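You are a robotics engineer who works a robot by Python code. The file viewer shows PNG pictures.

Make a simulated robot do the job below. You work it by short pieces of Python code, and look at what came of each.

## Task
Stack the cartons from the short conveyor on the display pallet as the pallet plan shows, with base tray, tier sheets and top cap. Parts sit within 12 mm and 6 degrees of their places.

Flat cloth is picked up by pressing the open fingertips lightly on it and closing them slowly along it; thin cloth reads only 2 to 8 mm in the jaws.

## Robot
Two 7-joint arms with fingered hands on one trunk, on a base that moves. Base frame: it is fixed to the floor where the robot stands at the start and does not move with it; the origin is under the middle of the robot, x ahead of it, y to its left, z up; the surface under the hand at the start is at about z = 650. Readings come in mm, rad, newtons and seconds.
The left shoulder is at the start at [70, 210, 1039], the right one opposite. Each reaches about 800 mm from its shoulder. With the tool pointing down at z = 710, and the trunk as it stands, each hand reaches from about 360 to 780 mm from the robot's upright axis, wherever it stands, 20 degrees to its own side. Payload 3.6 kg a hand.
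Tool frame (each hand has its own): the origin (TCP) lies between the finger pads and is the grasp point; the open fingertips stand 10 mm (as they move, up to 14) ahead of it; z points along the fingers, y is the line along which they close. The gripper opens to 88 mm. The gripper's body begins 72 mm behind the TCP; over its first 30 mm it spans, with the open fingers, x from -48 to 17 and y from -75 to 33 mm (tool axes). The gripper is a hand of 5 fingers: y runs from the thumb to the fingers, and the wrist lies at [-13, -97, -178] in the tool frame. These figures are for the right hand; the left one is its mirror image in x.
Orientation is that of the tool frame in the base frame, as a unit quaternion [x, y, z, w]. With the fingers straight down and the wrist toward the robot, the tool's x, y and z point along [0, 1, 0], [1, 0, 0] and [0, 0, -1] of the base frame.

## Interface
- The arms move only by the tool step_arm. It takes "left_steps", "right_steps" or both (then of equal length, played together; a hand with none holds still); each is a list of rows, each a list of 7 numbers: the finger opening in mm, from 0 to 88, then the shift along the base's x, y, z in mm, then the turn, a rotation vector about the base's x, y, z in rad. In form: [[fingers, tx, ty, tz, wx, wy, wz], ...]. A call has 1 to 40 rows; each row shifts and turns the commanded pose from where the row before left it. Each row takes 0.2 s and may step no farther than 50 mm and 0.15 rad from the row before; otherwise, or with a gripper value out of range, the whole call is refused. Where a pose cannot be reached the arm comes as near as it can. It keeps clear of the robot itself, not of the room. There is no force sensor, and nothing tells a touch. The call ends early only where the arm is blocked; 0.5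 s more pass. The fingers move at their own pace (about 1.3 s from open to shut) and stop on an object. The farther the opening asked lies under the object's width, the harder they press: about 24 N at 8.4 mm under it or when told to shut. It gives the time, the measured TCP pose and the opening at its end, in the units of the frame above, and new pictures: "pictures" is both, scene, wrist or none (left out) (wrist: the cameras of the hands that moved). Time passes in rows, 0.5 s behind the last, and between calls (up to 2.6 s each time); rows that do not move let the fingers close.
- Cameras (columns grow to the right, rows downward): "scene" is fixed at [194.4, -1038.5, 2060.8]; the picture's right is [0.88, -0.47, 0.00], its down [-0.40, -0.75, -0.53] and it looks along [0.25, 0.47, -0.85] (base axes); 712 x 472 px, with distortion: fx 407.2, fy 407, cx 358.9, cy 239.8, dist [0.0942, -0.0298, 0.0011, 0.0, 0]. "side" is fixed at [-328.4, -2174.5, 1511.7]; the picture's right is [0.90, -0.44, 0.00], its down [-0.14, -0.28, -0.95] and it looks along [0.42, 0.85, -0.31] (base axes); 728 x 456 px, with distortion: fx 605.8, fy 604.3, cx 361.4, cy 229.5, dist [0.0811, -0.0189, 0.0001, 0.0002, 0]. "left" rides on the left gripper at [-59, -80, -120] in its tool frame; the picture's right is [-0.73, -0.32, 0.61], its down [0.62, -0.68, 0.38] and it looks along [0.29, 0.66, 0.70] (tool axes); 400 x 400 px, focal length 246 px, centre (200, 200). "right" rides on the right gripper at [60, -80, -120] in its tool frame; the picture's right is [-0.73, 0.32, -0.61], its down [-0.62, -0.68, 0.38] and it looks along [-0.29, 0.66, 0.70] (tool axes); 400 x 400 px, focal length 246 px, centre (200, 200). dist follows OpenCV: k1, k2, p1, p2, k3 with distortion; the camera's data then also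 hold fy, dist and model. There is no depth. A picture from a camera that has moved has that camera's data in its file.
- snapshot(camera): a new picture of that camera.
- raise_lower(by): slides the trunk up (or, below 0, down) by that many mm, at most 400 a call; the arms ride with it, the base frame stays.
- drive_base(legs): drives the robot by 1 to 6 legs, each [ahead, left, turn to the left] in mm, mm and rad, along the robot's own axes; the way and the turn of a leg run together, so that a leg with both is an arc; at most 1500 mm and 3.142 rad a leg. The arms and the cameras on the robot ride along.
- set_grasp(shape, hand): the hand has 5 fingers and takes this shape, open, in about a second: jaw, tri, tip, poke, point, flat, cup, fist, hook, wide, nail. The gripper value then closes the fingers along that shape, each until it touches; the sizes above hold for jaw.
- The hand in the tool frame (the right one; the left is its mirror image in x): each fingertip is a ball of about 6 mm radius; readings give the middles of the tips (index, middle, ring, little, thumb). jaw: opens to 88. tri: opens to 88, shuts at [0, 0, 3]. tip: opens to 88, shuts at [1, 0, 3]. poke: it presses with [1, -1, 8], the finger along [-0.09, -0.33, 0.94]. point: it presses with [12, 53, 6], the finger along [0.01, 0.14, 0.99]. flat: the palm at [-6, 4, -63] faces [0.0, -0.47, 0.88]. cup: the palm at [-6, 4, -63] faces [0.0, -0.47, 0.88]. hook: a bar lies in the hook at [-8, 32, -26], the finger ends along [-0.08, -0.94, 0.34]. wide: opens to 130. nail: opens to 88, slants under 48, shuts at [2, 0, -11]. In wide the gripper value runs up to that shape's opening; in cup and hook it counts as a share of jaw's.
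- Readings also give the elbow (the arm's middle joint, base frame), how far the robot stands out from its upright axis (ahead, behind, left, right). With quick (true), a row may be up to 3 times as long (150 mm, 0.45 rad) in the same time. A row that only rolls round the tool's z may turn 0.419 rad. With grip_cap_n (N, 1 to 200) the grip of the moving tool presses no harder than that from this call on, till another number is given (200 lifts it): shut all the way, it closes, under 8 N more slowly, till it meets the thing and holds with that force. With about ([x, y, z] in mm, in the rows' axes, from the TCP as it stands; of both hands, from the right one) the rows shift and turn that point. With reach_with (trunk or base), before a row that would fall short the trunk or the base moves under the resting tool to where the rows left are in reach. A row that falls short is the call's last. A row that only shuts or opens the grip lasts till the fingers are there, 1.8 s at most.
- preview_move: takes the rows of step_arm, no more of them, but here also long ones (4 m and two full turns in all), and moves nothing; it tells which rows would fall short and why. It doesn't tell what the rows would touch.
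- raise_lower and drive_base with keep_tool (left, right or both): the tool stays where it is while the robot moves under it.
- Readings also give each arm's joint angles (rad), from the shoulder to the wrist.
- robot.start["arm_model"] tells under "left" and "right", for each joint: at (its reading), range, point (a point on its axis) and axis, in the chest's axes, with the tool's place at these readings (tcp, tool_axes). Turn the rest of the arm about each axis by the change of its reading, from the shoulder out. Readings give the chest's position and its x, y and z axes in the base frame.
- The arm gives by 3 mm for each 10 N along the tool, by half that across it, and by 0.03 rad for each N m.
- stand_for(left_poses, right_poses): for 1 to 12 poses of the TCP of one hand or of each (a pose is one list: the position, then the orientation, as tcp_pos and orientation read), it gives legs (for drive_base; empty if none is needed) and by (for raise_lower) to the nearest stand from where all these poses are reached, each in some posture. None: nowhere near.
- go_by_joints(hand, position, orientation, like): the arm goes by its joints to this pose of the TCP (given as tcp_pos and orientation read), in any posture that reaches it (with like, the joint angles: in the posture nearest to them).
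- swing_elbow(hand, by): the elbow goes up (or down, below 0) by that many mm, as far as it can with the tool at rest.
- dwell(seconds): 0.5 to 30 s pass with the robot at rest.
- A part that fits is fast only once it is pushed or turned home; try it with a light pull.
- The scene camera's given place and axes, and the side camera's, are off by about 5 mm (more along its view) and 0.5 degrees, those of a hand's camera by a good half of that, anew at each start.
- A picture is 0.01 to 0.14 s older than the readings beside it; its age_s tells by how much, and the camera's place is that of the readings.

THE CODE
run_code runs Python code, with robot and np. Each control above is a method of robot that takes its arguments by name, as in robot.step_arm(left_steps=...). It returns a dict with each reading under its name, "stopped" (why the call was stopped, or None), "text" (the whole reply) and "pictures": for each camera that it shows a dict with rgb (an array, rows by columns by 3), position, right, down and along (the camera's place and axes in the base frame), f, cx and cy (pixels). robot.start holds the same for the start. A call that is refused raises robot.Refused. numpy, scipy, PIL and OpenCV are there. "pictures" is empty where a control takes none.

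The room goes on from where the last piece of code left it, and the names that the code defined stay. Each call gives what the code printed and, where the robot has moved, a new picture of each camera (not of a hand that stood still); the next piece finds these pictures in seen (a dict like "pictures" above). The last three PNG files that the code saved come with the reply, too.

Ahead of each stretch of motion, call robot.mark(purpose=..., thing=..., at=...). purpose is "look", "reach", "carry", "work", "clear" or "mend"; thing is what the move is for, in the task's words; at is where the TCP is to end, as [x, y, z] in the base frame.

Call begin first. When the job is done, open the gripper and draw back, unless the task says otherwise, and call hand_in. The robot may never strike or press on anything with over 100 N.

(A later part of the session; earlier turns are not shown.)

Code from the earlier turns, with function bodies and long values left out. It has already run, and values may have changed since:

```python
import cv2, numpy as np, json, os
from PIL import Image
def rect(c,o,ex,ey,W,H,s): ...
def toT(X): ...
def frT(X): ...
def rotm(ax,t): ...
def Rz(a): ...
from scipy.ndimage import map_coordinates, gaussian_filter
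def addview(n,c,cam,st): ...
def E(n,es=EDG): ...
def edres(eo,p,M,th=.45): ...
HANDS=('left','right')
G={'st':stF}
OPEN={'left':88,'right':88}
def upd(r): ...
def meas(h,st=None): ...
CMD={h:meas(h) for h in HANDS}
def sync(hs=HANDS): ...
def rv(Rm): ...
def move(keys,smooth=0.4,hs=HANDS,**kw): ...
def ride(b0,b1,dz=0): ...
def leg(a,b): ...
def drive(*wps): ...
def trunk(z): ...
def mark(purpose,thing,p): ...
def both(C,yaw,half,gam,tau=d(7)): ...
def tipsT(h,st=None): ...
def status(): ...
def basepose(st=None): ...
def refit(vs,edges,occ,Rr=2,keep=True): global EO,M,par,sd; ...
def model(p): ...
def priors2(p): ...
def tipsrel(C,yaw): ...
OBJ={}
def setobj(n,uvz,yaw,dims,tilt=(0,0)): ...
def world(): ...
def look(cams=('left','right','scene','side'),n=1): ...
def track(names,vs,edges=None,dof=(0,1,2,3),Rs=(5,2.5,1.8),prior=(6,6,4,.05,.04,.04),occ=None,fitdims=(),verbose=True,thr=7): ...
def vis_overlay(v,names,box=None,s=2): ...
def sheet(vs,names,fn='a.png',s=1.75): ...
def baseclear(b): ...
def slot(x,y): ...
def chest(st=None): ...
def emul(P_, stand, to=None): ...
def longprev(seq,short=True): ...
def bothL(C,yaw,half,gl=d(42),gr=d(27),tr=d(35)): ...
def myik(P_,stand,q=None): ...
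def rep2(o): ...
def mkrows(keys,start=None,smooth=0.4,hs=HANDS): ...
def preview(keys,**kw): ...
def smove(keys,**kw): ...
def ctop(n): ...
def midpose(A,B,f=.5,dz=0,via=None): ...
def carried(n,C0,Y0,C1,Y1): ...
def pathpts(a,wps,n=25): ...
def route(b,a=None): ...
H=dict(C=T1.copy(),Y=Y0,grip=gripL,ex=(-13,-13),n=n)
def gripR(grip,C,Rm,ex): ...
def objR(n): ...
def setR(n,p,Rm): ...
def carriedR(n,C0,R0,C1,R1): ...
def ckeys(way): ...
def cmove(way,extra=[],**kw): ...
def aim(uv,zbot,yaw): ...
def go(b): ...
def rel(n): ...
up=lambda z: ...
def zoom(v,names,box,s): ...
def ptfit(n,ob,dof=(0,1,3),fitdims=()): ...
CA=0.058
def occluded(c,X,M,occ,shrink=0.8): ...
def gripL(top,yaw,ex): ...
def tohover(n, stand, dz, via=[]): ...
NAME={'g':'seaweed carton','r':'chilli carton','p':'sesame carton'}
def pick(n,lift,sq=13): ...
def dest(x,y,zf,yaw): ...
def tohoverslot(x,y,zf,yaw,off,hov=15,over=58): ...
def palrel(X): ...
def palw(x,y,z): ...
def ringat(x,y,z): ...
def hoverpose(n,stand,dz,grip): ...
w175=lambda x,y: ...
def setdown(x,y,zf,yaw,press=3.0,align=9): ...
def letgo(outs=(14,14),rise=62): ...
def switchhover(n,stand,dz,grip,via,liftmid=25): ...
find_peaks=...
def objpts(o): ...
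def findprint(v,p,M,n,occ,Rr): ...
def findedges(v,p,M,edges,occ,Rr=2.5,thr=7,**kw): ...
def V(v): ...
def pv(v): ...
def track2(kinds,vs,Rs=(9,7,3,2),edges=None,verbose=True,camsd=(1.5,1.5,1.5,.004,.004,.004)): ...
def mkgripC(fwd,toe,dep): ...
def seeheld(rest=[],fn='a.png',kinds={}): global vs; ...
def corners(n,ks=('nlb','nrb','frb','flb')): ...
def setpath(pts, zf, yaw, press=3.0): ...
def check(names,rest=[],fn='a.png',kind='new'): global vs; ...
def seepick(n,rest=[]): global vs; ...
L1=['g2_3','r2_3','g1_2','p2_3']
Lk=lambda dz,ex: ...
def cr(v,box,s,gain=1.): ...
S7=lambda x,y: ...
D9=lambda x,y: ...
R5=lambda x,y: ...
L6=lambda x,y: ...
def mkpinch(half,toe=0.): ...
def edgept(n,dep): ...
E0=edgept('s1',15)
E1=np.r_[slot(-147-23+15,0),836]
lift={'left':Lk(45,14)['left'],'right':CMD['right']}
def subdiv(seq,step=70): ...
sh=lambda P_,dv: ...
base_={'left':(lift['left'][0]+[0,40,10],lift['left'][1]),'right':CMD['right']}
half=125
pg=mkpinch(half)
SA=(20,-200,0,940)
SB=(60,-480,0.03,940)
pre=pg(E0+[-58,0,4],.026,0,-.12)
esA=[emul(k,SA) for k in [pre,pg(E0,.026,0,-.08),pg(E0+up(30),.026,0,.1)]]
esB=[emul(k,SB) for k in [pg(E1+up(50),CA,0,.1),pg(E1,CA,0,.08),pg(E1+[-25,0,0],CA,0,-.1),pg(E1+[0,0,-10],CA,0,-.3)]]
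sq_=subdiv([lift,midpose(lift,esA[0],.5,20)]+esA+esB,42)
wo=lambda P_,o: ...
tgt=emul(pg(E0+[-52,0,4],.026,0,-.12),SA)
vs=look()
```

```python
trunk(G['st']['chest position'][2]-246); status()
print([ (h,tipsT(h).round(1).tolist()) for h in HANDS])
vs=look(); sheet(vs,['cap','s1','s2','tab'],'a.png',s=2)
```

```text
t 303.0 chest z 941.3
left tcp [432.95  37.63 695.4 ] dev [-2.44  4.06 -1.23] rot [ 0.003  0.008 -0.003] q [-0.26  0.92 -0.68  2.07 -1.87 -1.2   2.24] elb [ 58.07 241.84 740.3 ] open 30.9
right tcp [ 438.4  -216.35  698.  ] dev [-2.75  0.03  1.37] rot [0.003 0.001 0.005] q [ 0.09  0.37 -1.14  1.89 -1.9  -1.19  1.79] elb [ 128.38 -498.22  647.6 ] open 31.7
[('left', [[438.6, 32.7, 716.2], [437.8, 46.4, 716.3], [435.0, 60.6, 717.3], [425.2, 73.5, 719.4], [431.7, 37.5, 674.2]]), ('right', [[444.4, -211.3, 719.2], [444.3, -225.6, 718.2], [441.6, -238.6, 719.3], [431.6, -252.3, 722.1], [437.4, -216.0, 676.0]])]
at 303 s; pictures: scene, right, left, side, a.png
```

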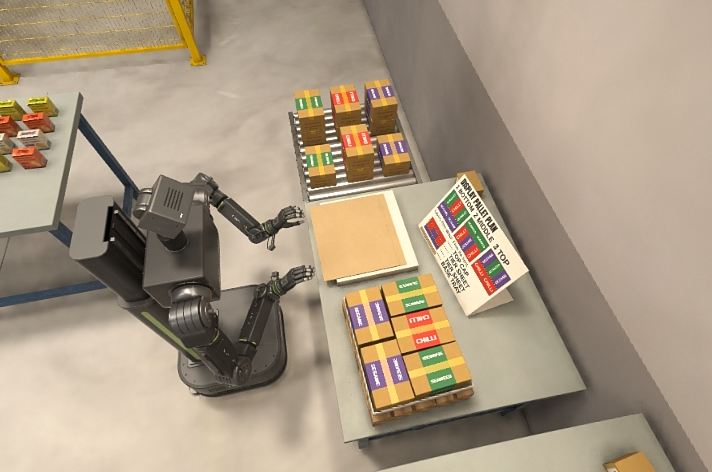

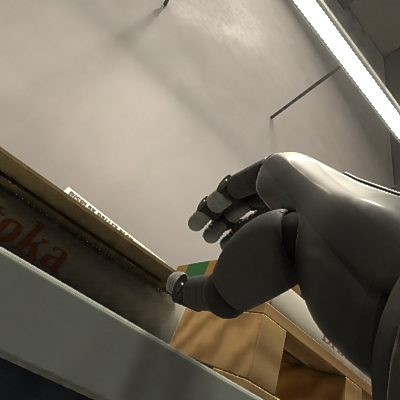

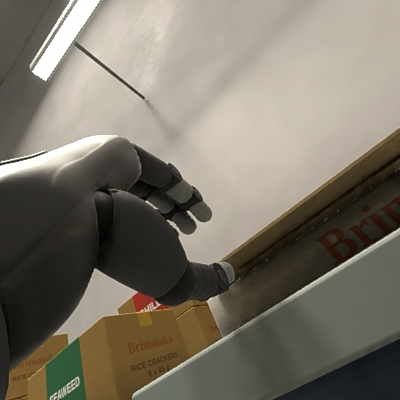

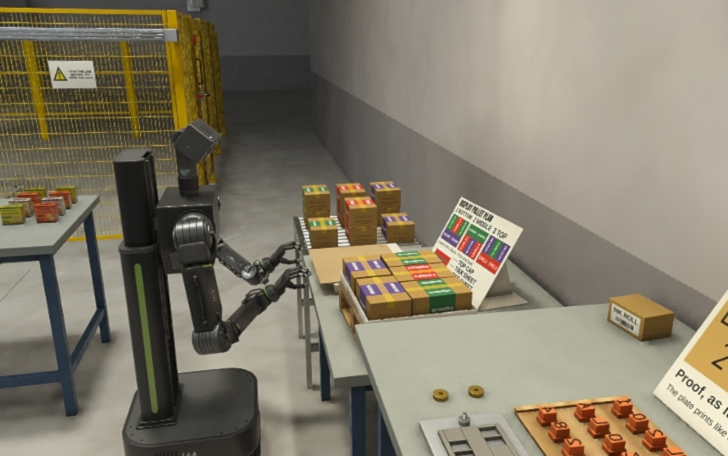

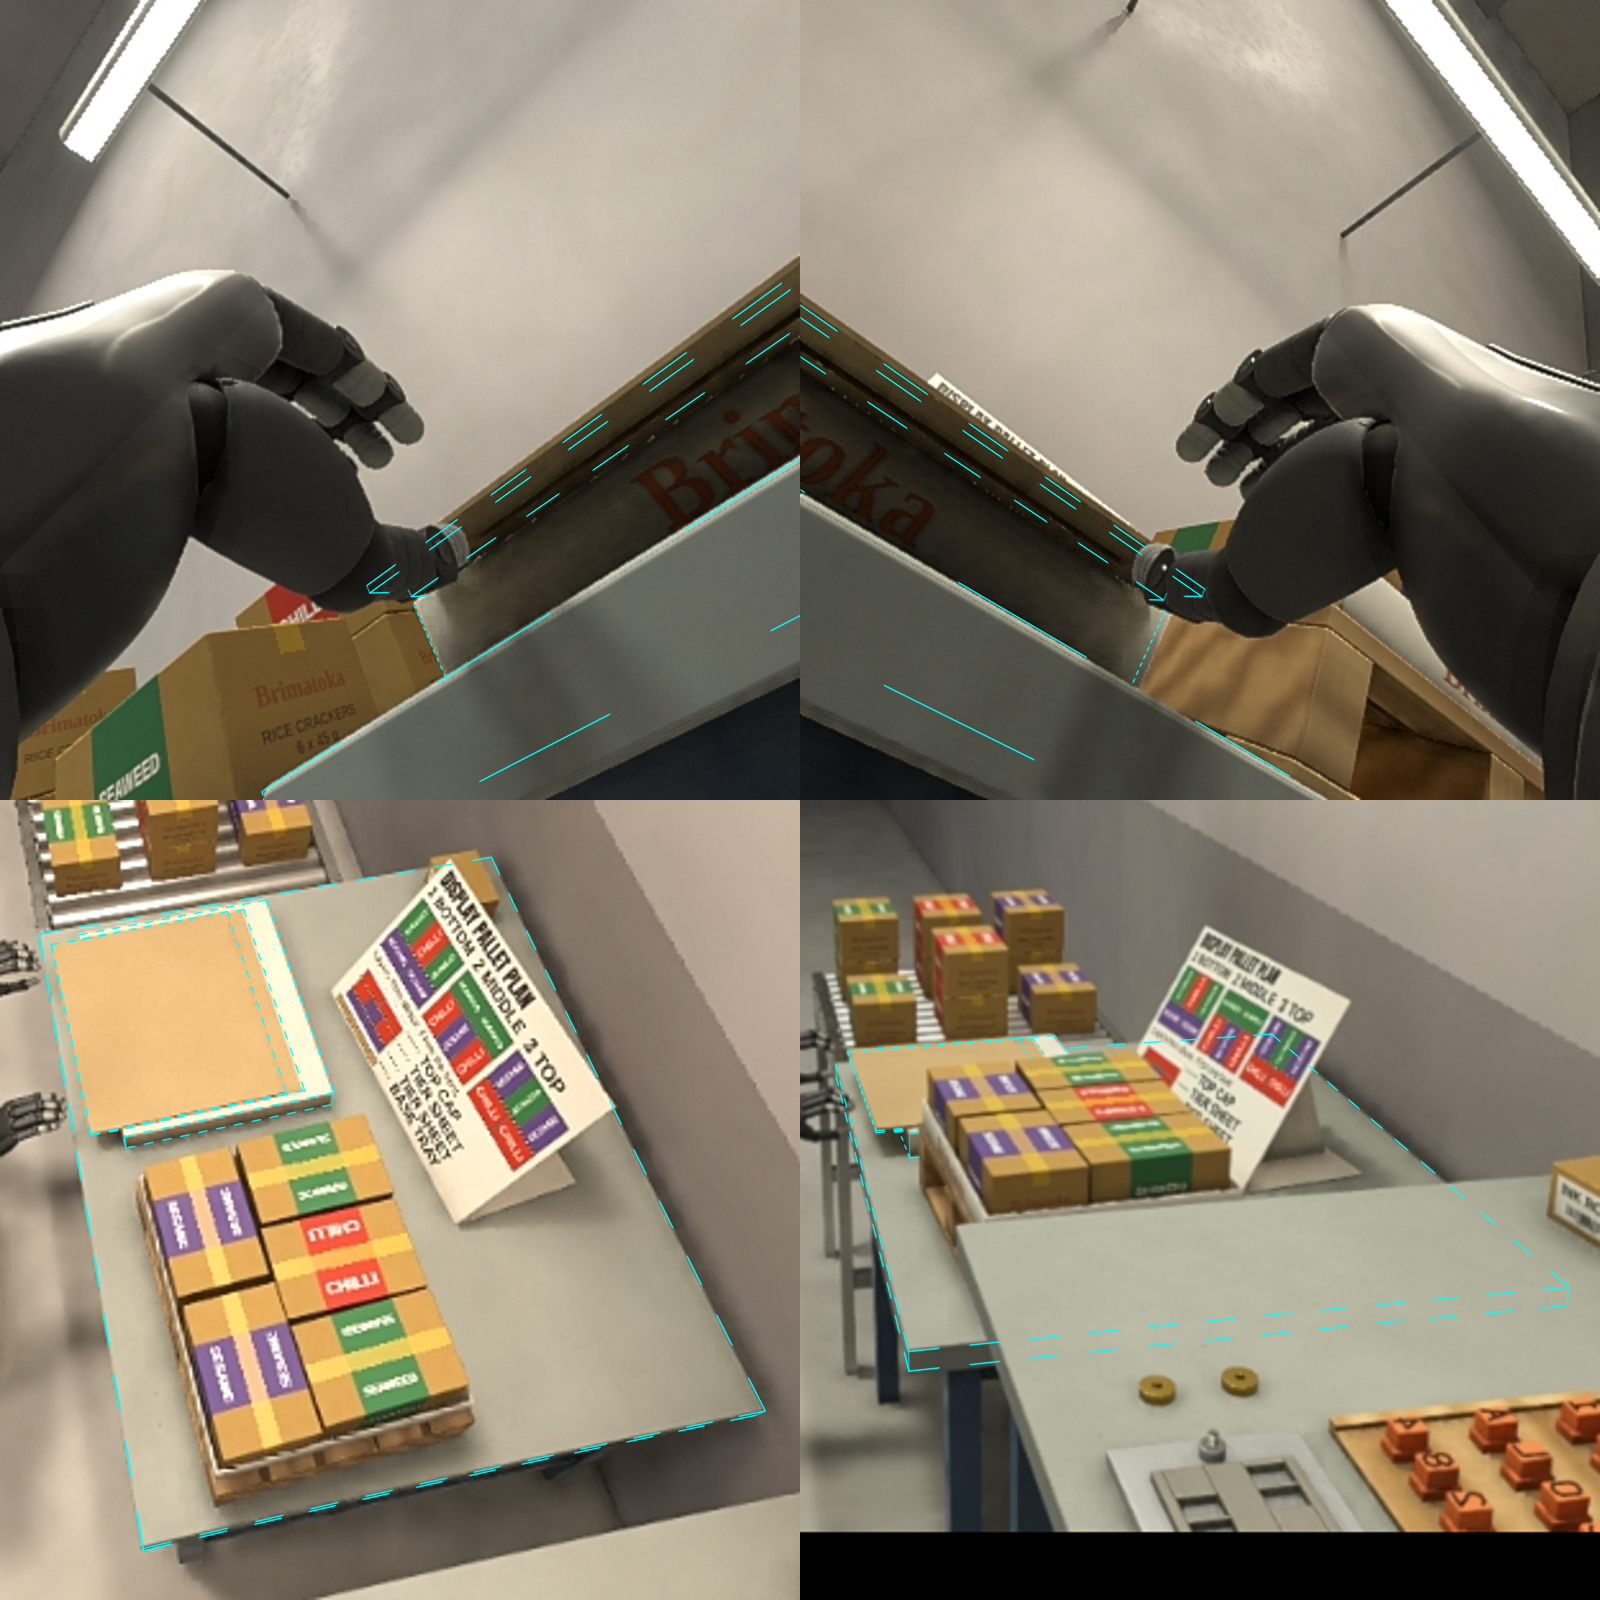

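```python
ims=[]
for v,v0 in ((vs[0],80),(vs[1],-60)):
    c=V(v); ey=-np.array([0,0,1.]); ex=frT(Rz(.026)@[0,-1,0])
    o=frT([473.8-(v0+80.6)*.026,v0,705]); im=rect(c,o,ex,ey,160,45,9); im=(255*(im/255.)**.55).astype(np.uint8)
    for z in range(665,706,5):
        y=int((705-z)*9); cv2.line(im,(0,y),(30,y),(0,255,255),1); cv2.putText(im,str(z),(32,y+5),0,.5,(0,255,255),1)
    ims.append(im); print(toT(c['position']))
    prof=im[:,560:900].mean((1,2)); g=np.abs(np.gradient(gaussian_filter(prof,1.5))); pk,_=find_peaks(g,height=.4); print([(round(705-p/9,1),round(float(np.gradient(prof)[p]),1)) for p in pk])
Image.fromarray(np.vstack(ims)).save('a.png')
```

```text
[312.49 -20.73 633.97]
[(np.float64(697.1), 0.7), (np.float64(695.9), -8.2), (np.float64(694.8), 1.7), (np.float64(693.7), -6.3), (np.float64(692.6), 0.6), (np.float64(686.1), -1.0), (np.float64(683.8), -5.8), (np.float64(682.0), 3.0), (np.float64(680.9), -0.9), (np.float64(678.6), -1.1), (np.float64(677.7), 3.2), (np.float64(676.9), -2.3), (np.float64(676.0), 1.5), (np.float64(674.9), 0.9), (np.float64(670.8), -0.7), (np.float64(669.6), 0.7), (np.float64(668.1), 0.5), (np.float64(663.3), -0.6)]
[ 307.04 -161.14  636.49]
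[(np.float64(701.0), -0.5), (np.float64(699.8), 4.2), (np.float64(698.4), -4.8), (np.float64(696.9), 1.4), (np.float64(695.8), -11.9), (np.float64(694.8), 2.1), (np.float64(693.6), -4.7), (np.float64(686.2), -1.1), (np.float64(684.3), -7.9), (np.float64(683.4), 3.1), (np.float64(682.2), 5.1), (np.float64(681.2), -1.1), (np.float64(680.1), -0.6), (np.float64(679.1), -1.1), (np.float64(677.8), -3.9), (np.float64(676.9), 1.9), (np.float64(675.9), 1.0), (np.float64(671.7), 0.5), (np.float64(669.4), 0.4), (np.float64(667.1), 0.5), (np.float64(666.2), -2.2), (np.float64(665.0), 0.9), (np.float64(661.0), -1.0)]
at 303 s; pictures: a.png
```

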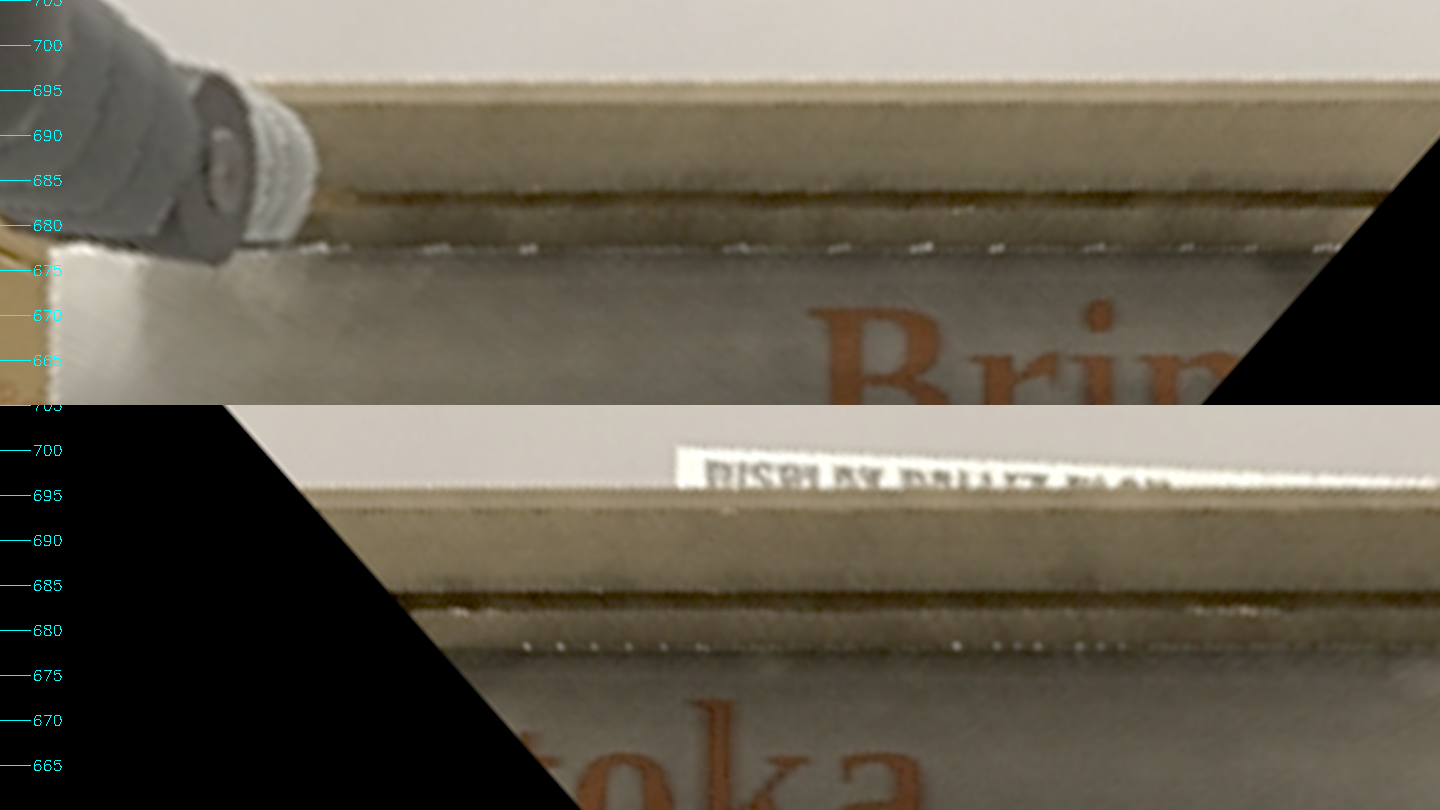

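```python
ST=2.3
OBJ['s1']['x'][2]=693.6; OBJ['s1']['dims'][2]=ST; OBJ['s2']['x'][[0,2]]=651,691.3; OBJ['s2']['dims'][2]=ST; OBJ['cap']['dims'][:]=[313,372,40.8]; OBJ['cap']['x'][0]=680.5
def seqmove(parts,check=True,**kw):
    # parts: lists of keys, or a number (a row that only works the grip)
    rows={h:[] for h in HANDS}; c0=dict(CMD); o0=dict(OPEN)
    for p in parts:
        if np.isscalar(p):
            for h in HANDS: rows[h].append([p,0,0,0,0,0,0]); OPEN[h]=p
        else:
            r_,ps=mkrows(p)
            for h in HANDS: rows[h]+=r_[h]; CMD[h]=ps[h][-1]; OPEN[h]=r_[h][-1][0]
    n=len(rows['left']); t=robot.preview_move(**{h+'_steps':v[:40] for h,v in rows.items()})['text']
    if 'every row is in reach' not in t: CMD.update(c0); OPEN.update(o0); print(t); raise RuntimeError('not in reach')
    print('rows',n)
    for i in range(0,n,40):
        r=upd(robot.step_arm(**{h+'_steps':rows[h][i:i+40] for h in HANDS},**kw))
        if r['stopped']: print(r['text']); raise RuntimeError('stopped')
sync(); Y=OBJ['s1']['x'][3]; E0=edgept('s1',15)+up(1.5)
mark('reach','tier sheet',pg(E0,Y,0,-.06)['right'][0])
seqmove([[(wo(pg(E0+[-22,0,1],Y,0,-.08),26),90),(wo(pg(E0,Y,0,-.05),18),50)],0])
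status(); print([ (h,tipsT(h).round(1).tolist()) for h in HANDS])
mark('carry','tier sheet',pg(E1,CA,0,.08)['right'][0])
smove([(pg(E0+up(8),Y,0,0),40),(pg(E0+up(35),Y,0,.07),90)])
status(); print([ (h,tipsT(h).round(1).tolist()) for h in HANDS])
OBJ['s1']['x'][2]+=36.5
vs=look(); sheet(vs,['cap','s1','s2'],'a.png',s=2)
```

```text
rows 7
t 306.2 chest z 941.3
left tcp [484.58  40.08 696.8 ] dev [ 2.03 -0.76 -0.1 ] rot [0.005 0.003 0.001] q [-0.1   0.83 -0.69  1.91 -1.91 -1.16  2.32] elb [ 92.29 220.88 720.5 ] open 0.1
right tcp [ 488.52 -208.29  696.8 ] dev [-0.52  0.79 -0.1 ] rot [-0.005  0.002 -0.001] q [ 0.21  0.3  -1.11  1.7  -1.92 -1.19  1.9 ] elb [ 164.32 -480.61  650.5 ] open 0.1
[('left', [[488.2, 35.1, 700.6], [487.4, 49.7, 702.1], [485.1, 63.3, 701.1], [473.8, 76.8, 700.9], [486.8, 40.2, 690.5]]), ('right', [[491.3, -204.4, 700.6], [491.1, -216.2, 701.2], [490.2, -230.2, 700.9], [479.1, -244.4, 700.6], [490.8, -209.2, 690.7]])]
rows 5 every row is in reach
t 307.6 chest z 941.2
left tcp [486.22  40.14 730.4 ] dev [ 3.73 -0.7  -1.14] rot [ 0.001 -0.     0.003] q [-0.07  0.83 -0.68  1.92 -1.97 -1.2   2.33] elb [100.97 221.08 719.4 ] open 0.1
right tcp [ 488.42 -208.32  732.5 ] dev [-0.56  0.76  0.96] rot [-0.002  0.002 -0.002] q [ 0.22  0.29 -1.07  1.72 -2.03 -1.18  1.93] elb [ 166.46 -477.92  647.4 ] open 0.1
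[('left', [[489.4, 35.1, 734.6], [489.6, 48.4, 735.4], [485.2, 64.4, 733.8], [474.9, 76.8, 733.1], [489.3, 40.2, 724.4]]), ('right', [[490.9, -203.8, 737.1], [491.1, -216.6, 736.5], [489.6, -230.3, 736.7], [479.8, -245.4, 734.8], [491.4, -209.2, 726.7]])]
at 308 s; pictures: scene, right, left, side, a.png
```

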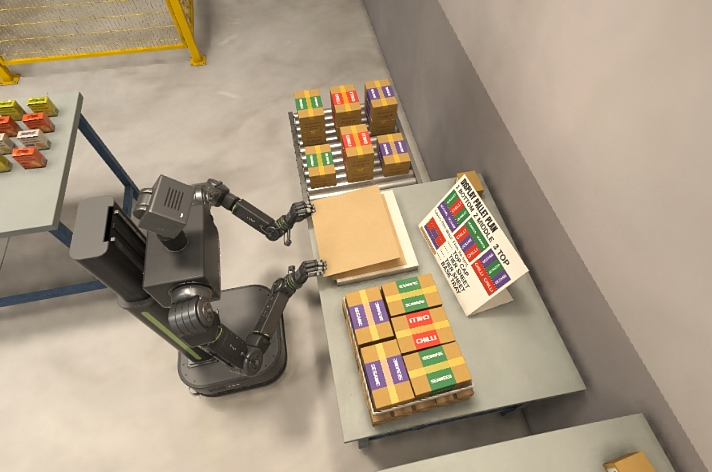

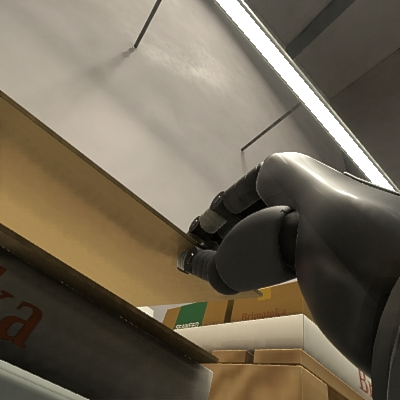

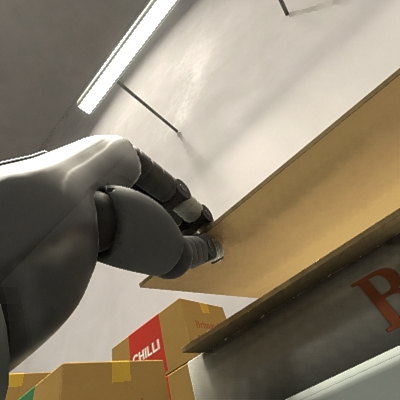

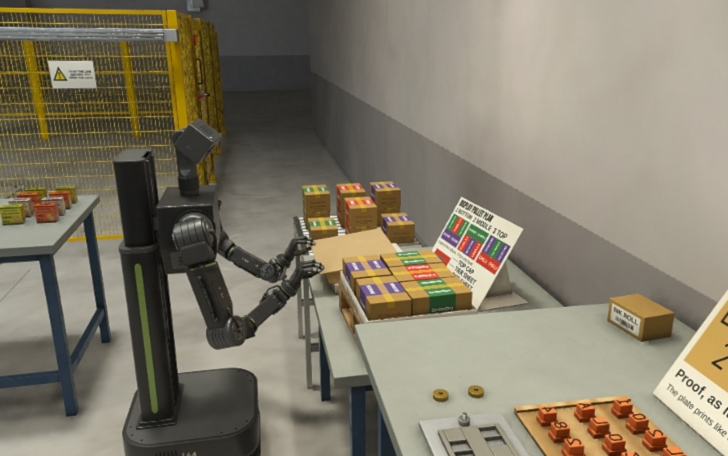

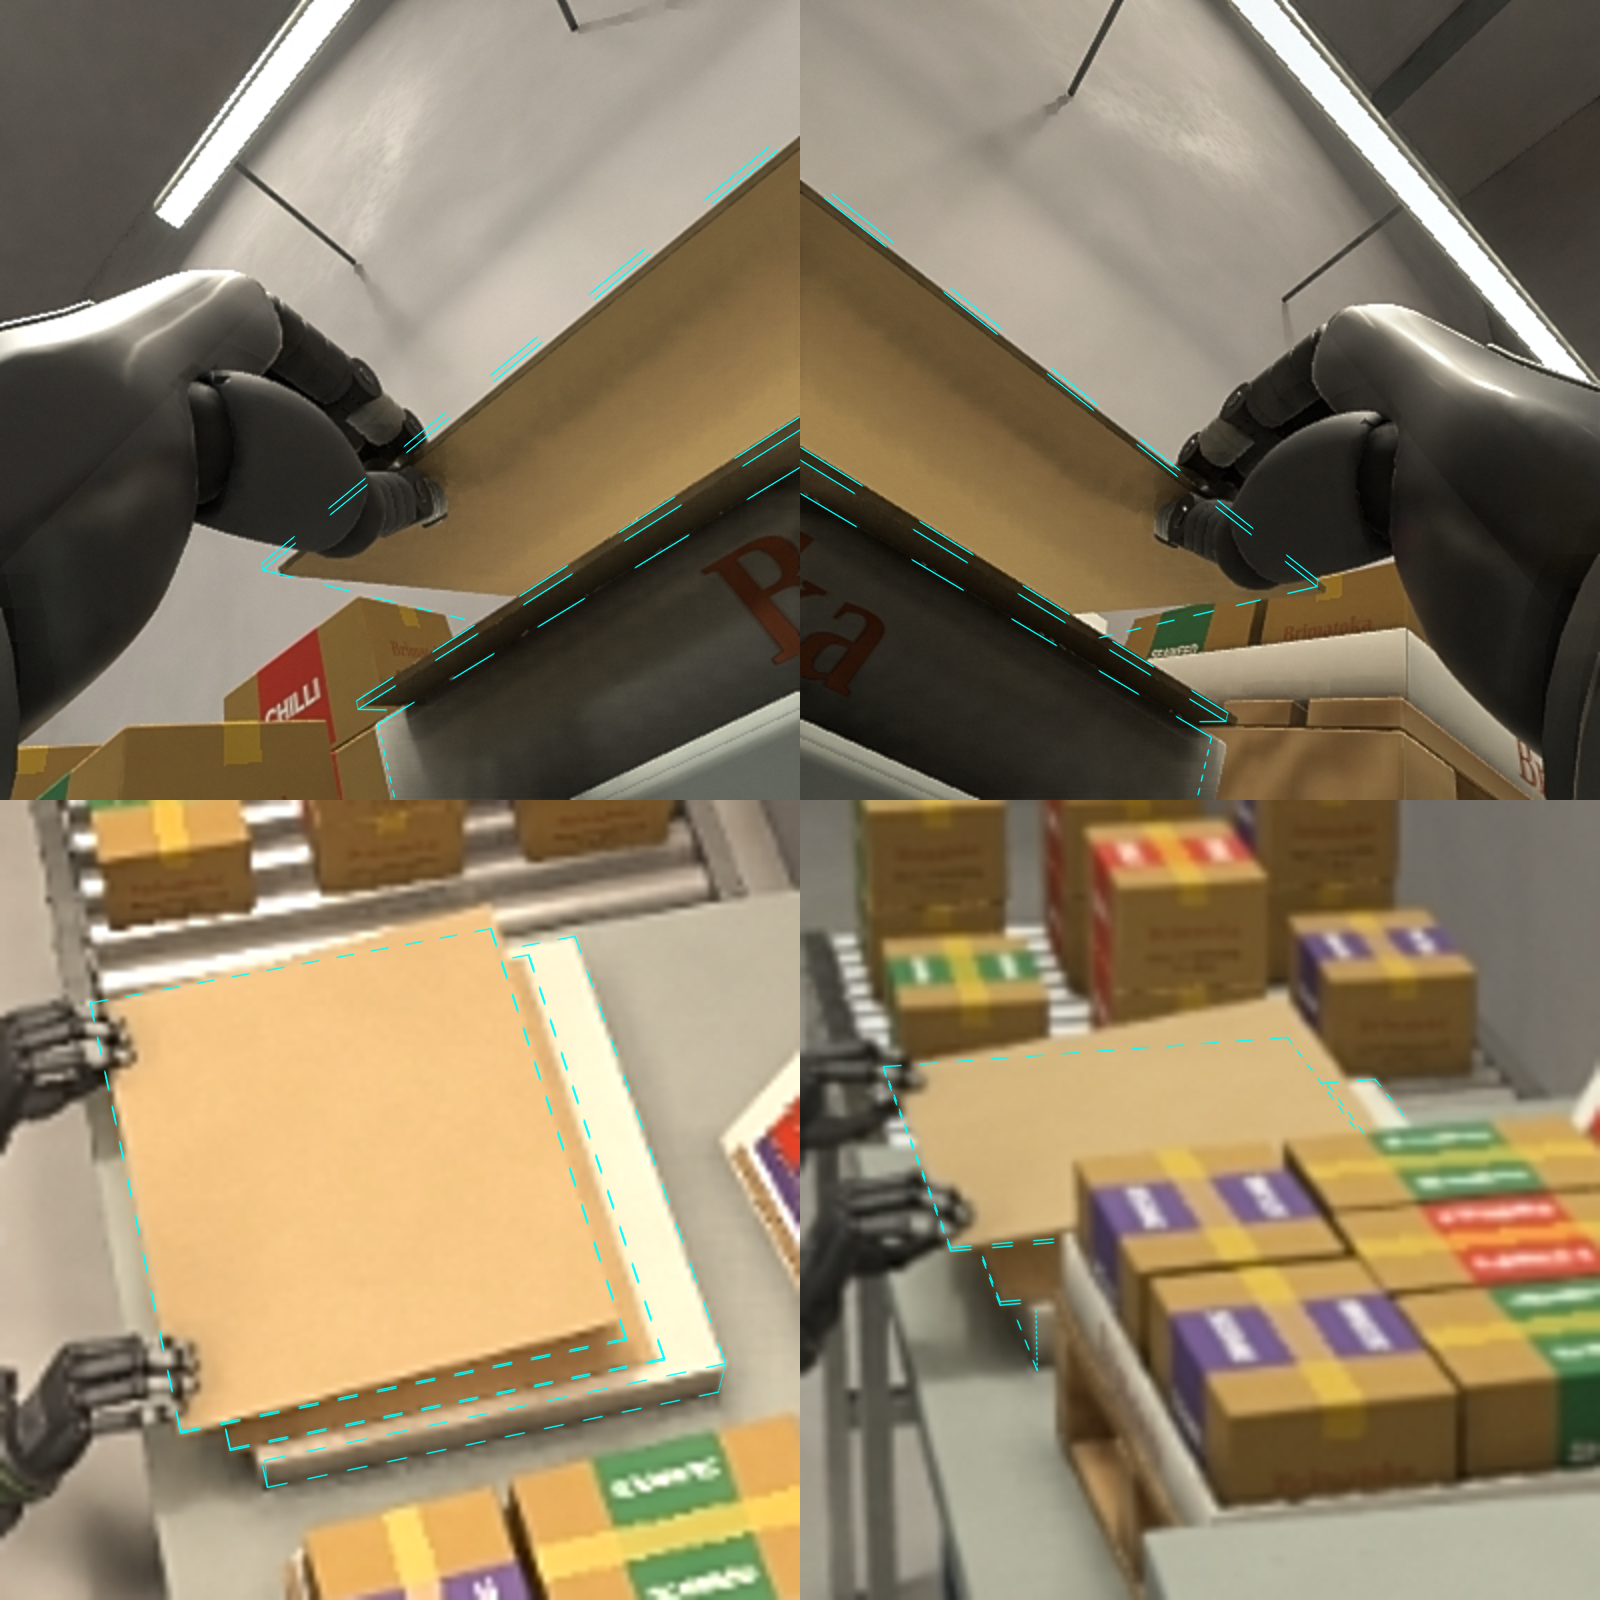

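```python
OBJ['s1']['x'][[1,2,5]]+=[-3,14,-.11]; OBJ['s2']['x'][1]-=3; OBJ['cap']['x'][1]-=2
SE=[('nlt','nrt'),('nrt','frt'),('frt','flt'),('flt','nlt')]
def sheetedges(n,vs):
    return {n:SE+[('nrb','frb'),('flb','nlb')]}
eo=track(['s1'],vs,edges=sheetedges('s1',vs),dof=(0,1,2,3,4,5),fitdims=(0,1),Rs=(5,3,2))
eo=track(['s2','cap'],vs,edges=sheetedges('s2',vs),dof=(0,1,3),fitdims=(0,1),Rs=(4,2.5,2))
sheet(vs,['cap','s1','s2'],'a.png',s=2)
```

```text
s1 [620.   -83.21 746.86] yaw 0.005 tilt 0.004 -0.121 moved [-0.98  0.4   2.76] sd [0.71 0.68 0.53 0.   0.   0.   1.33 1.22] edges {'left': 2, 'right': 2, 'scene': 4, 'side': 5} [289.23 350.62   2.3 ]
s2 [648.38 -84.18 691.3 ] yaw 0.022 tilt 0.000 0.000 moved [-2.62 -1.17  0.  ] sd [0.54 3.51 0.   1.07 6.9 ] edges {'left': 1, 'right': 1, 'scene': 2, 'side': 1} [289.86 350.3    2.3 ]
cap [679.17 -83.15 650.5 ] yaw 0.022 tilt 0.000 0.000 moved [-1.33 -1.15  0.  ] sd [0.59 3.46 0.   1.18 6.85] edges {'left': 1, 'right': 1, 'scene': 3, 'side': 2} [313.21 372.79  40.8 ]
at 308 s; pictures: a.png
```

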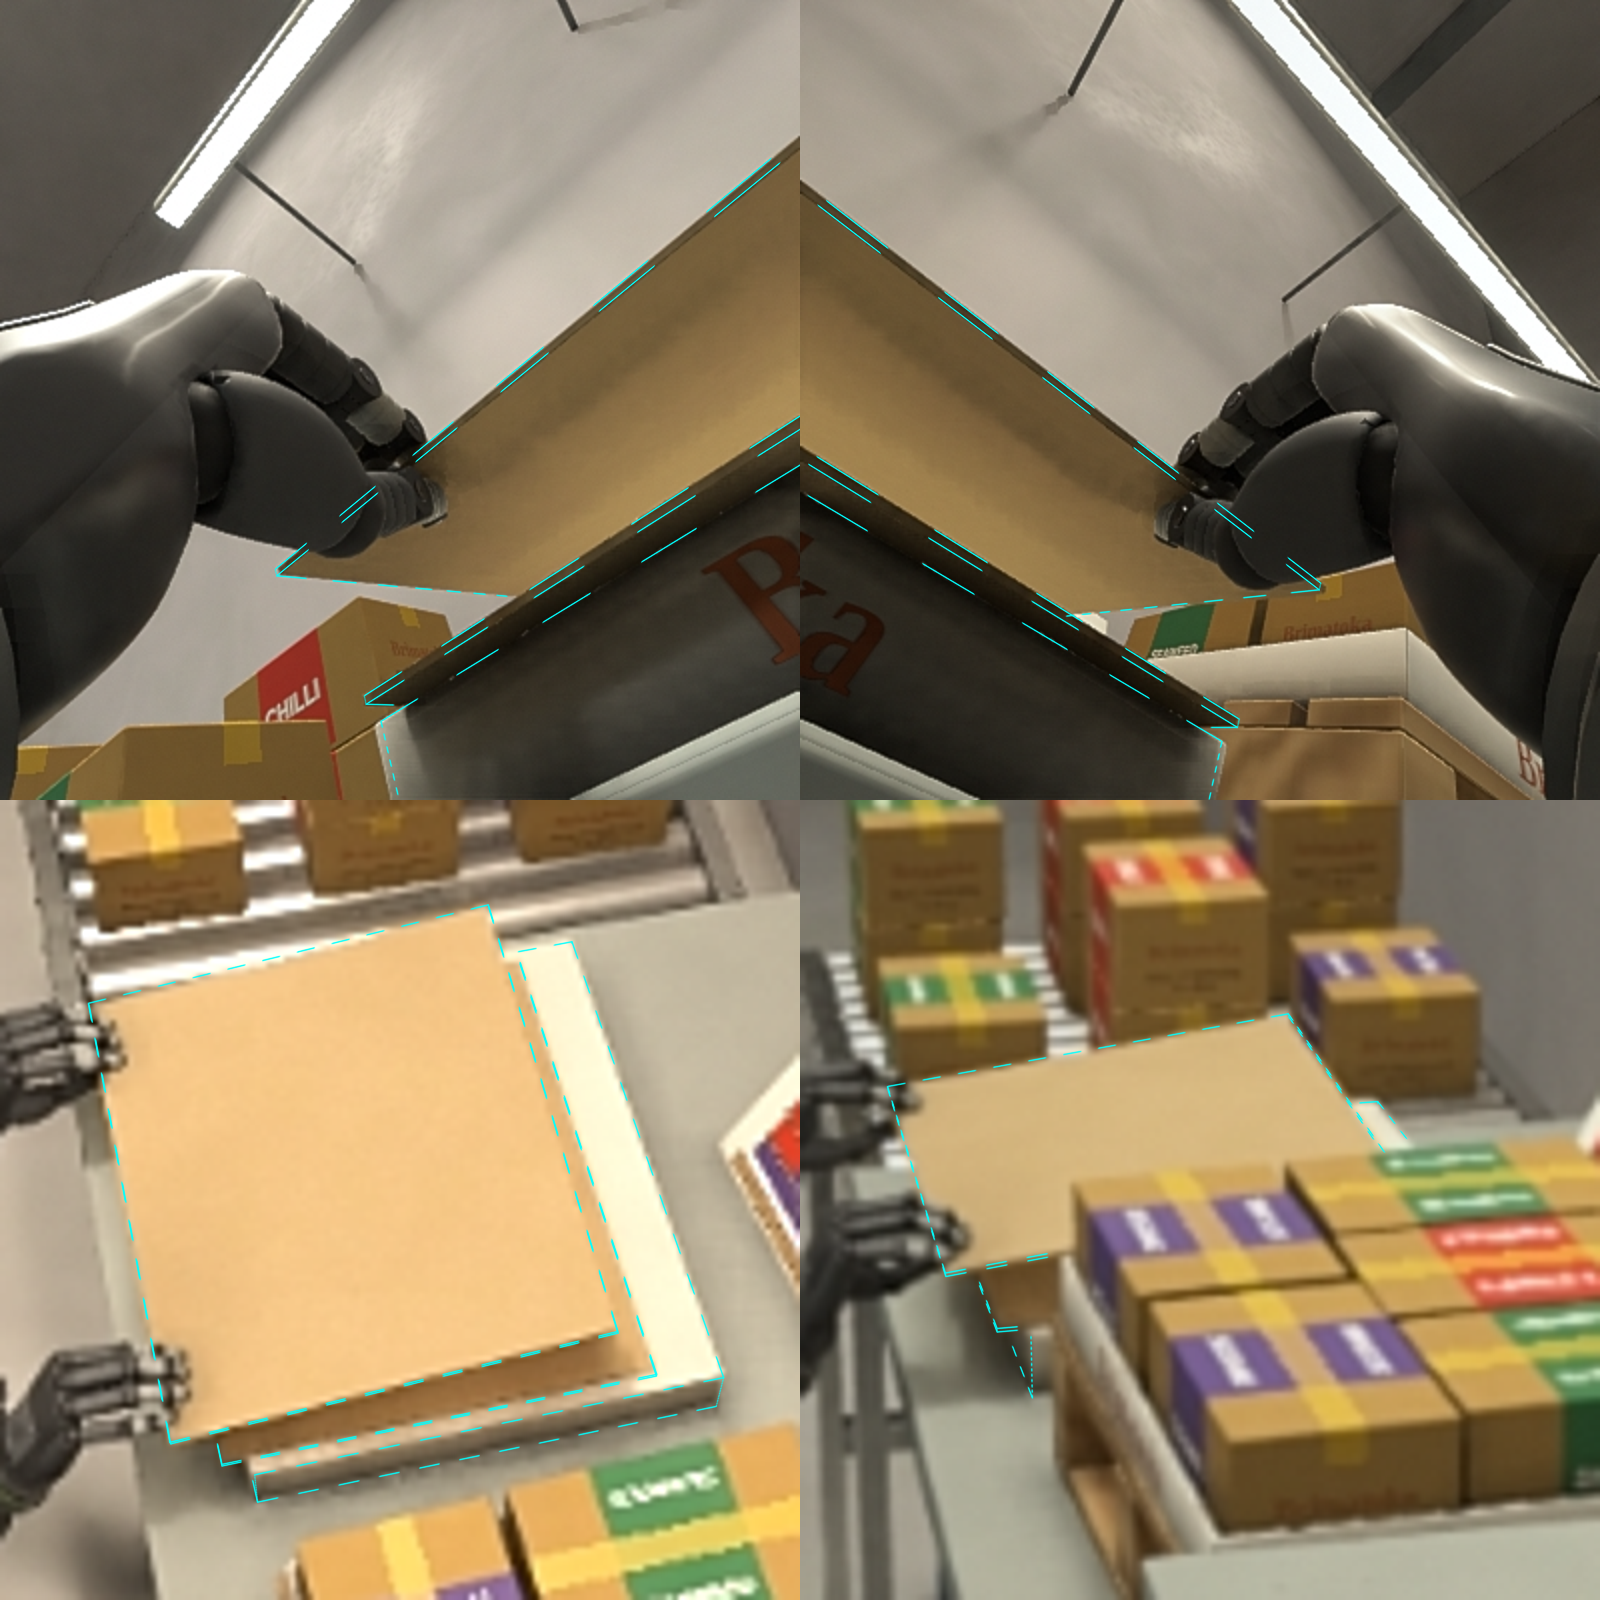

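```python
OBJ['s1']['dims'][:2]=OBJ['s2']['dims'][:2]=290,350
H.update(n='s1',grip=pg,C=E0+up(35),R=Rz(Y)@rotm((0,1,0),-.07),ex=np.zeros(2))
TOP1=834.3; OVH=24
def aimR(uv,zbot,Rw):
    n=H['n']; Q=Rw@objR(n).T
    return np.r_[uv,zbot]+Q@(H['C']-OBJ[n]['x'][:3]),Q@H['R']
def emulC(C,Rm,stand):
    b=chest(); Q=Rz(b[2]-stand[2]); return Q@(C-[stand[0],stand[1],0])+[b[0],b[1],0],Q@Rm
Cq,Rq=emulC(*aimR(slot(-OVH,0),TOP1+42,Rz(CA)@rotm((0,1,0),-.03)),SB)
print(Cq,H['C'])
cmove([(np.r_[H['C'][0],H['C'][1]-45,Cq[2]-12],Rq,170),(Cq,Rq,190)])
go(SB); status()
vs=look(); eo=track(['s1'],vs,edges=sheetedges('s1',vs),dof=(0,1,2,3,4,5),Rs=(5,3,2)); sheet(vs,['s1']+L1+['tray'],'a.png',s=2); print(rel('s1'))
```

```text
[ 497.72 -303.59  872.66] [488.76 -84.04 731.25]
rows 11 every row is in reach
route [[60.0, -480.0, 0.03]] t 310.4
base [  59.022 -475.18     0.022] t 312.8
t 312.8 chest z 942.3
left tcp [ 526.9  -440.73  875.2 ] dev [ 0.48 -1.32  2.14] rot [ 0.003 -0.004 -0.002] q [ 0.24  0.23 -0.9   2.19 -1.6  -0.93  1.29] elb [ 209.38 -210.88  651.1 ] open 0.1
right tcp [ 544.54 -687.87  873.3 ] dev [ 0.42  0.91 -0.09] rot [ 0.004  0.001 -0.004] q [-0.01  0.92 -0.43  2.35 -1.43 -0.85  1.91] elb [ 160.24 -919.4   745.9 ] open 0.1
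s1 [ 668.52 -555.66  880.05] yaw 0.068 tilt 0.010 -0.067 moved [-1.67  1.43  3.75] sd [0.57 0.35 0.31 0.   0.   0.  ] edges {'left': 2, 'right': 2, 'scene': 6, 'side': 4} 
(array([-27.55,   3.54]), 0.7)
at 313 s; pictures: scene, right, left, side, a.png
```

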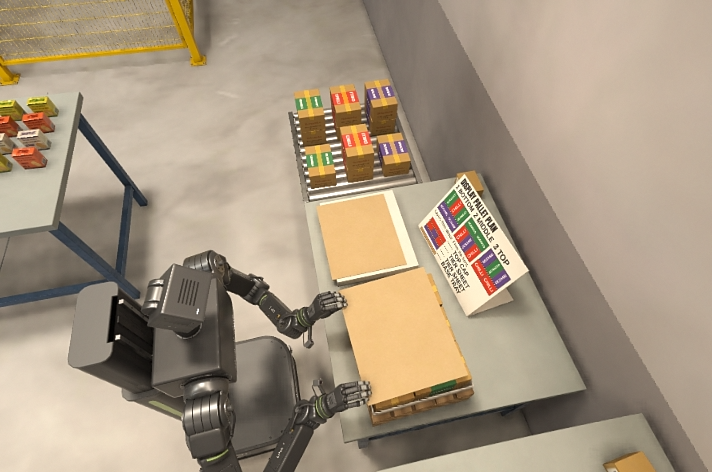

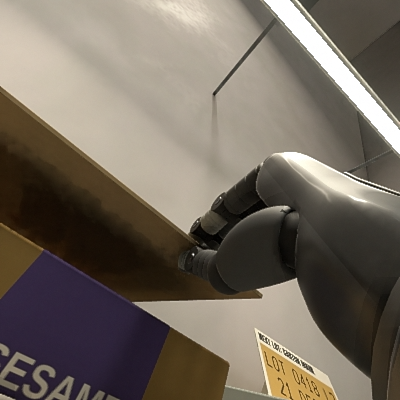

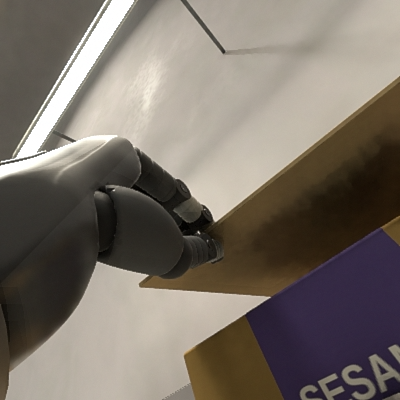

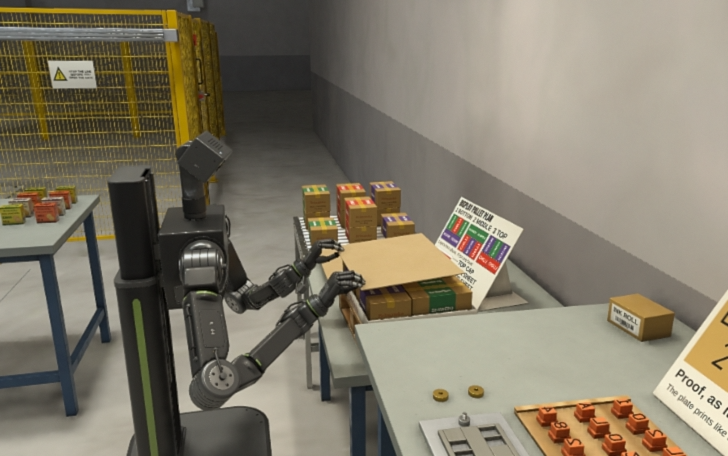

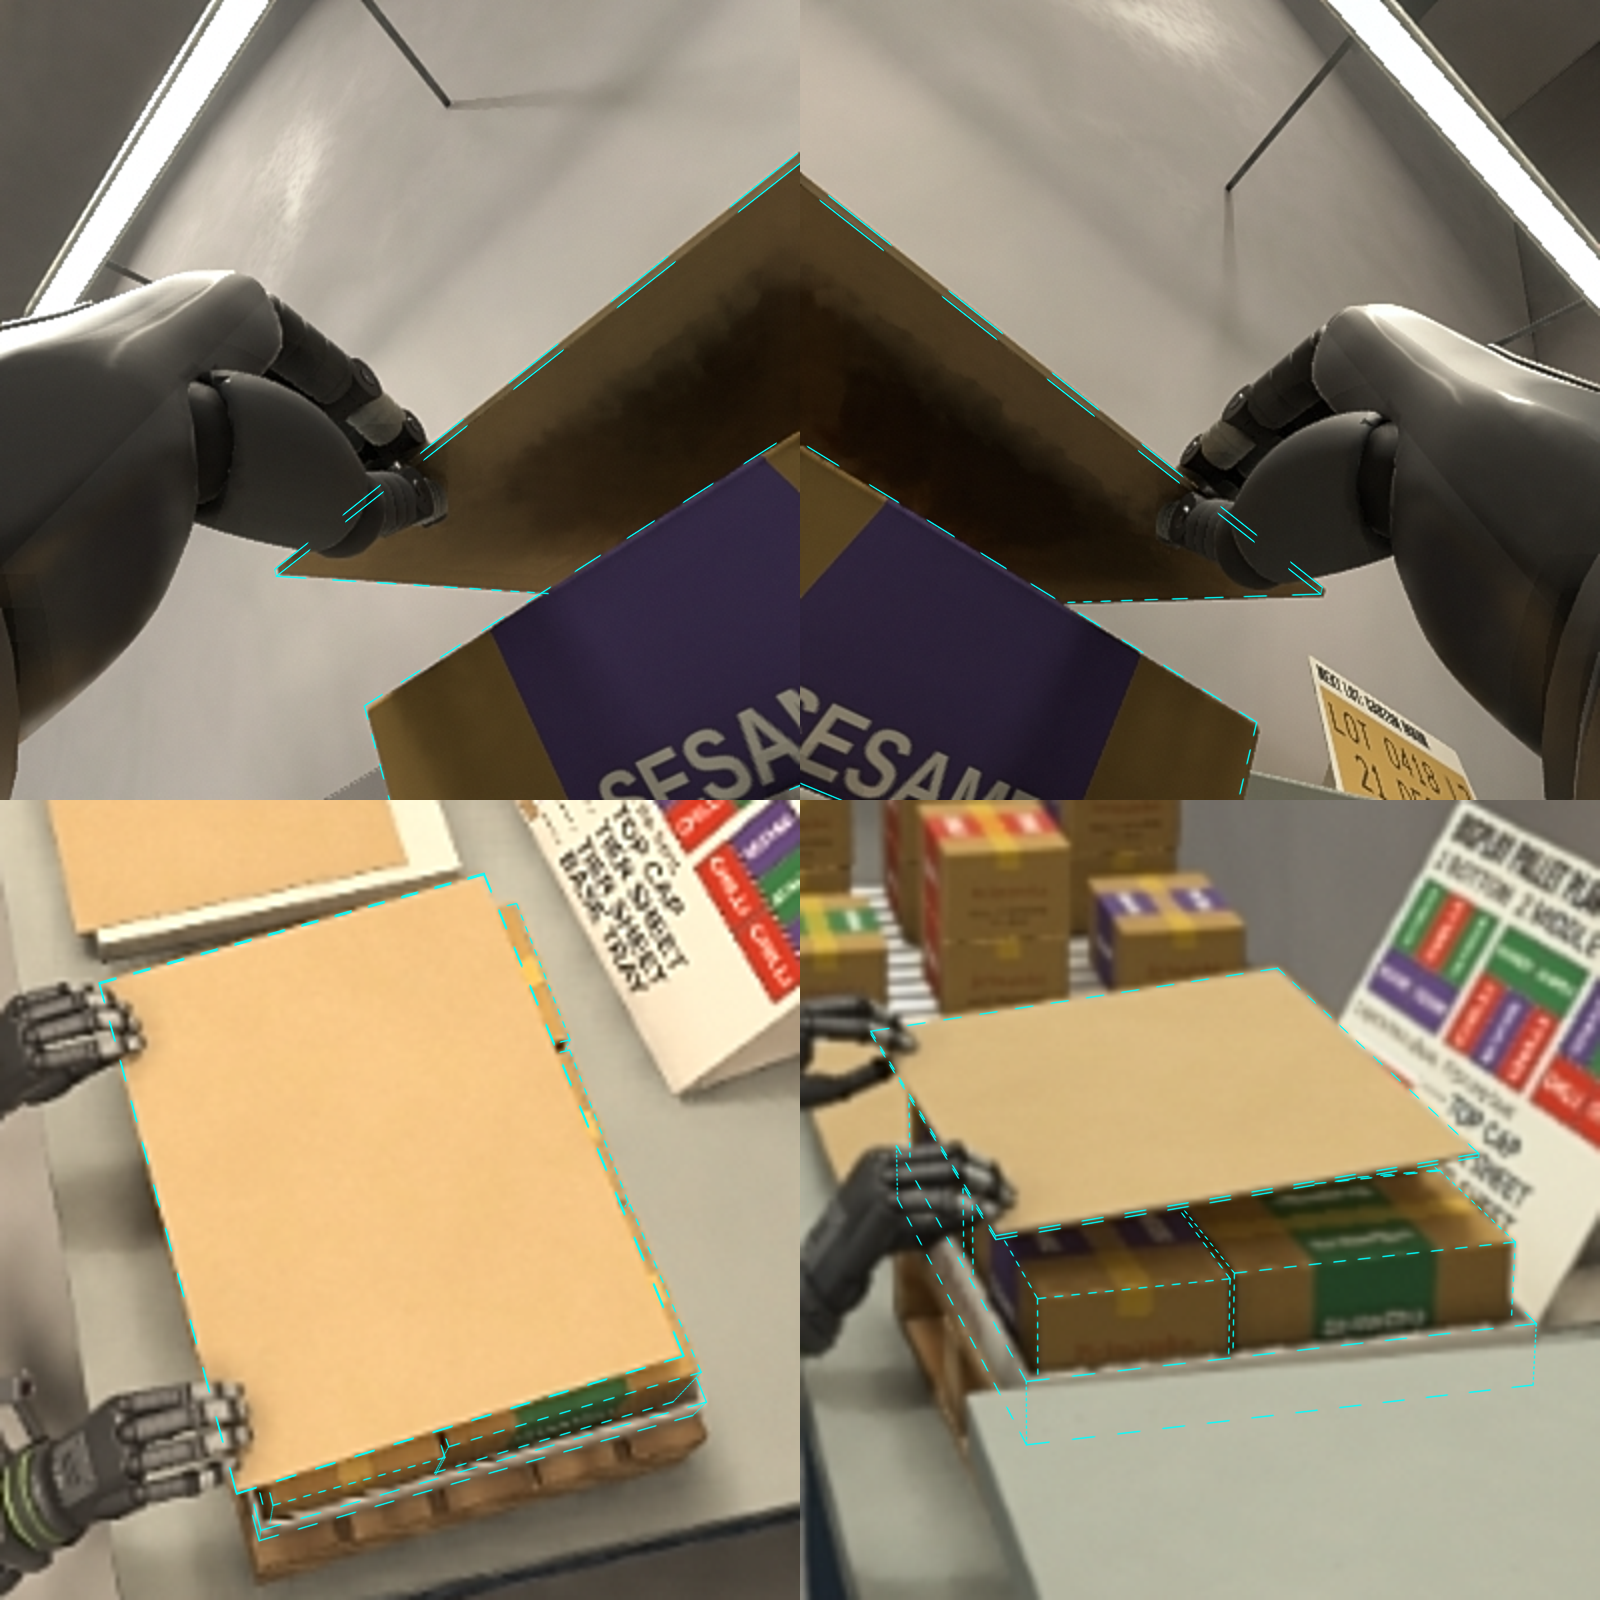

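```python
x=OBJ['s1']['x']; tl=[((tipsT(h)-x[:3])@objR('s1')).round(1) for h in HANDS]; print(tl)
OVH=float(max(t[4,0] for t in tl)+6+3+149); print('OVH',OVH)
Cq,Rq=aimR(slot(-OVH,0),TOP1+.3,Rz(CA)@rotm((0,1,0),.006))
keys,C_,R_,_=ckeys([(Cq+up(10),Rq,80),(Cq,Rq,30)])
seqmove([keys]); carriedR('s1',H['C'],H['R'],C_,R_); H.update(C=C_,R=R_,n=None)
mark('clear','tier sheet',CMD['right'][0]); seqmove([24])
OBJ['s1']['x'][[2,4,5]]=TOP1,0,0
status(); print([ (h,palrel(tipsT(h)).round(1).tolist()) for h in HANDS])
vs=look(); eo=track(['s1'],vs,edges=sheetedges('s1',vs),dof=(0,1,2,3),Rs=(5,3,2)); sheet(vs,['s1']+L1+['tray'],'a.png',s=2); print(rel('s1'))
```

```text
[array([[-129.9,  119.2,    7.3],
       [-130.4,  132.4,    8.4],
       [-133.2,  147.6,    7.7],
       [-143.5,  159.5,    6.9],
       [-131.5,  124.2,   -2.8]]), array([[-129.6, -120.3,    5.9],
       [-129.6, -132.6,    6.4],
       [-130.5, -147.1,    6.2],
       [-142.7, -159.9,    6.1],
       [-131.5, -124. ,   -3.1]])]
OVH 26.5
rows 6
rows 1
t 316.8 chest z 942.3
left tcp [ 527.14 -439.73  839.  ] dev [-0.76  1.01  2.14] rot [ 0.003 -0.005 -0.   ] q [ 0.18  0.24 -0.91  2.16 -1.6  -0.95  1.35] elb [ 194.17 -209.73  645.9 ] open 25.5
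right tcp [ 543.25 -687.72  839.6 ] dev [-0.01  2.54  1.15] rot [ 0.003  0.004 -0.004] q [-0.06  0.91 -0.45  2.33 -1.43 -0.85  1.9 ] elb [ 153.71 -918.05  743.7 ] open 24.9
[('left', [[-157.9, 122.3, 856.3], [-157.3, 136.5, 856.4], [-160.5, 149.1, 856.3], [-170.3, 162.3, 859.9], [-162.8, 126.9, 819.0]]), ('right', [[-155.3, -116.5, 857.8], [-155.4, -130.7, 857.3], [-158.7, -144.3, 857.8], [-167.7, -157.0, 860.9], [-160.3, -121.7, 820.5]])]
s1 [ 669.26 -554.52  833.14] yaw 0.067 tilt 0.000 0.000 moved [ 0.21  3.81 -1.16] sd [0.45 0.46 0.28 0.  ] edges {'left': 1, 'right': 1, 'scene': 6, 'side': 5} 
(array([-26.75,   4.64]), 0.6)
at 317 s; pictures: scene, right, left, side, a.png
```

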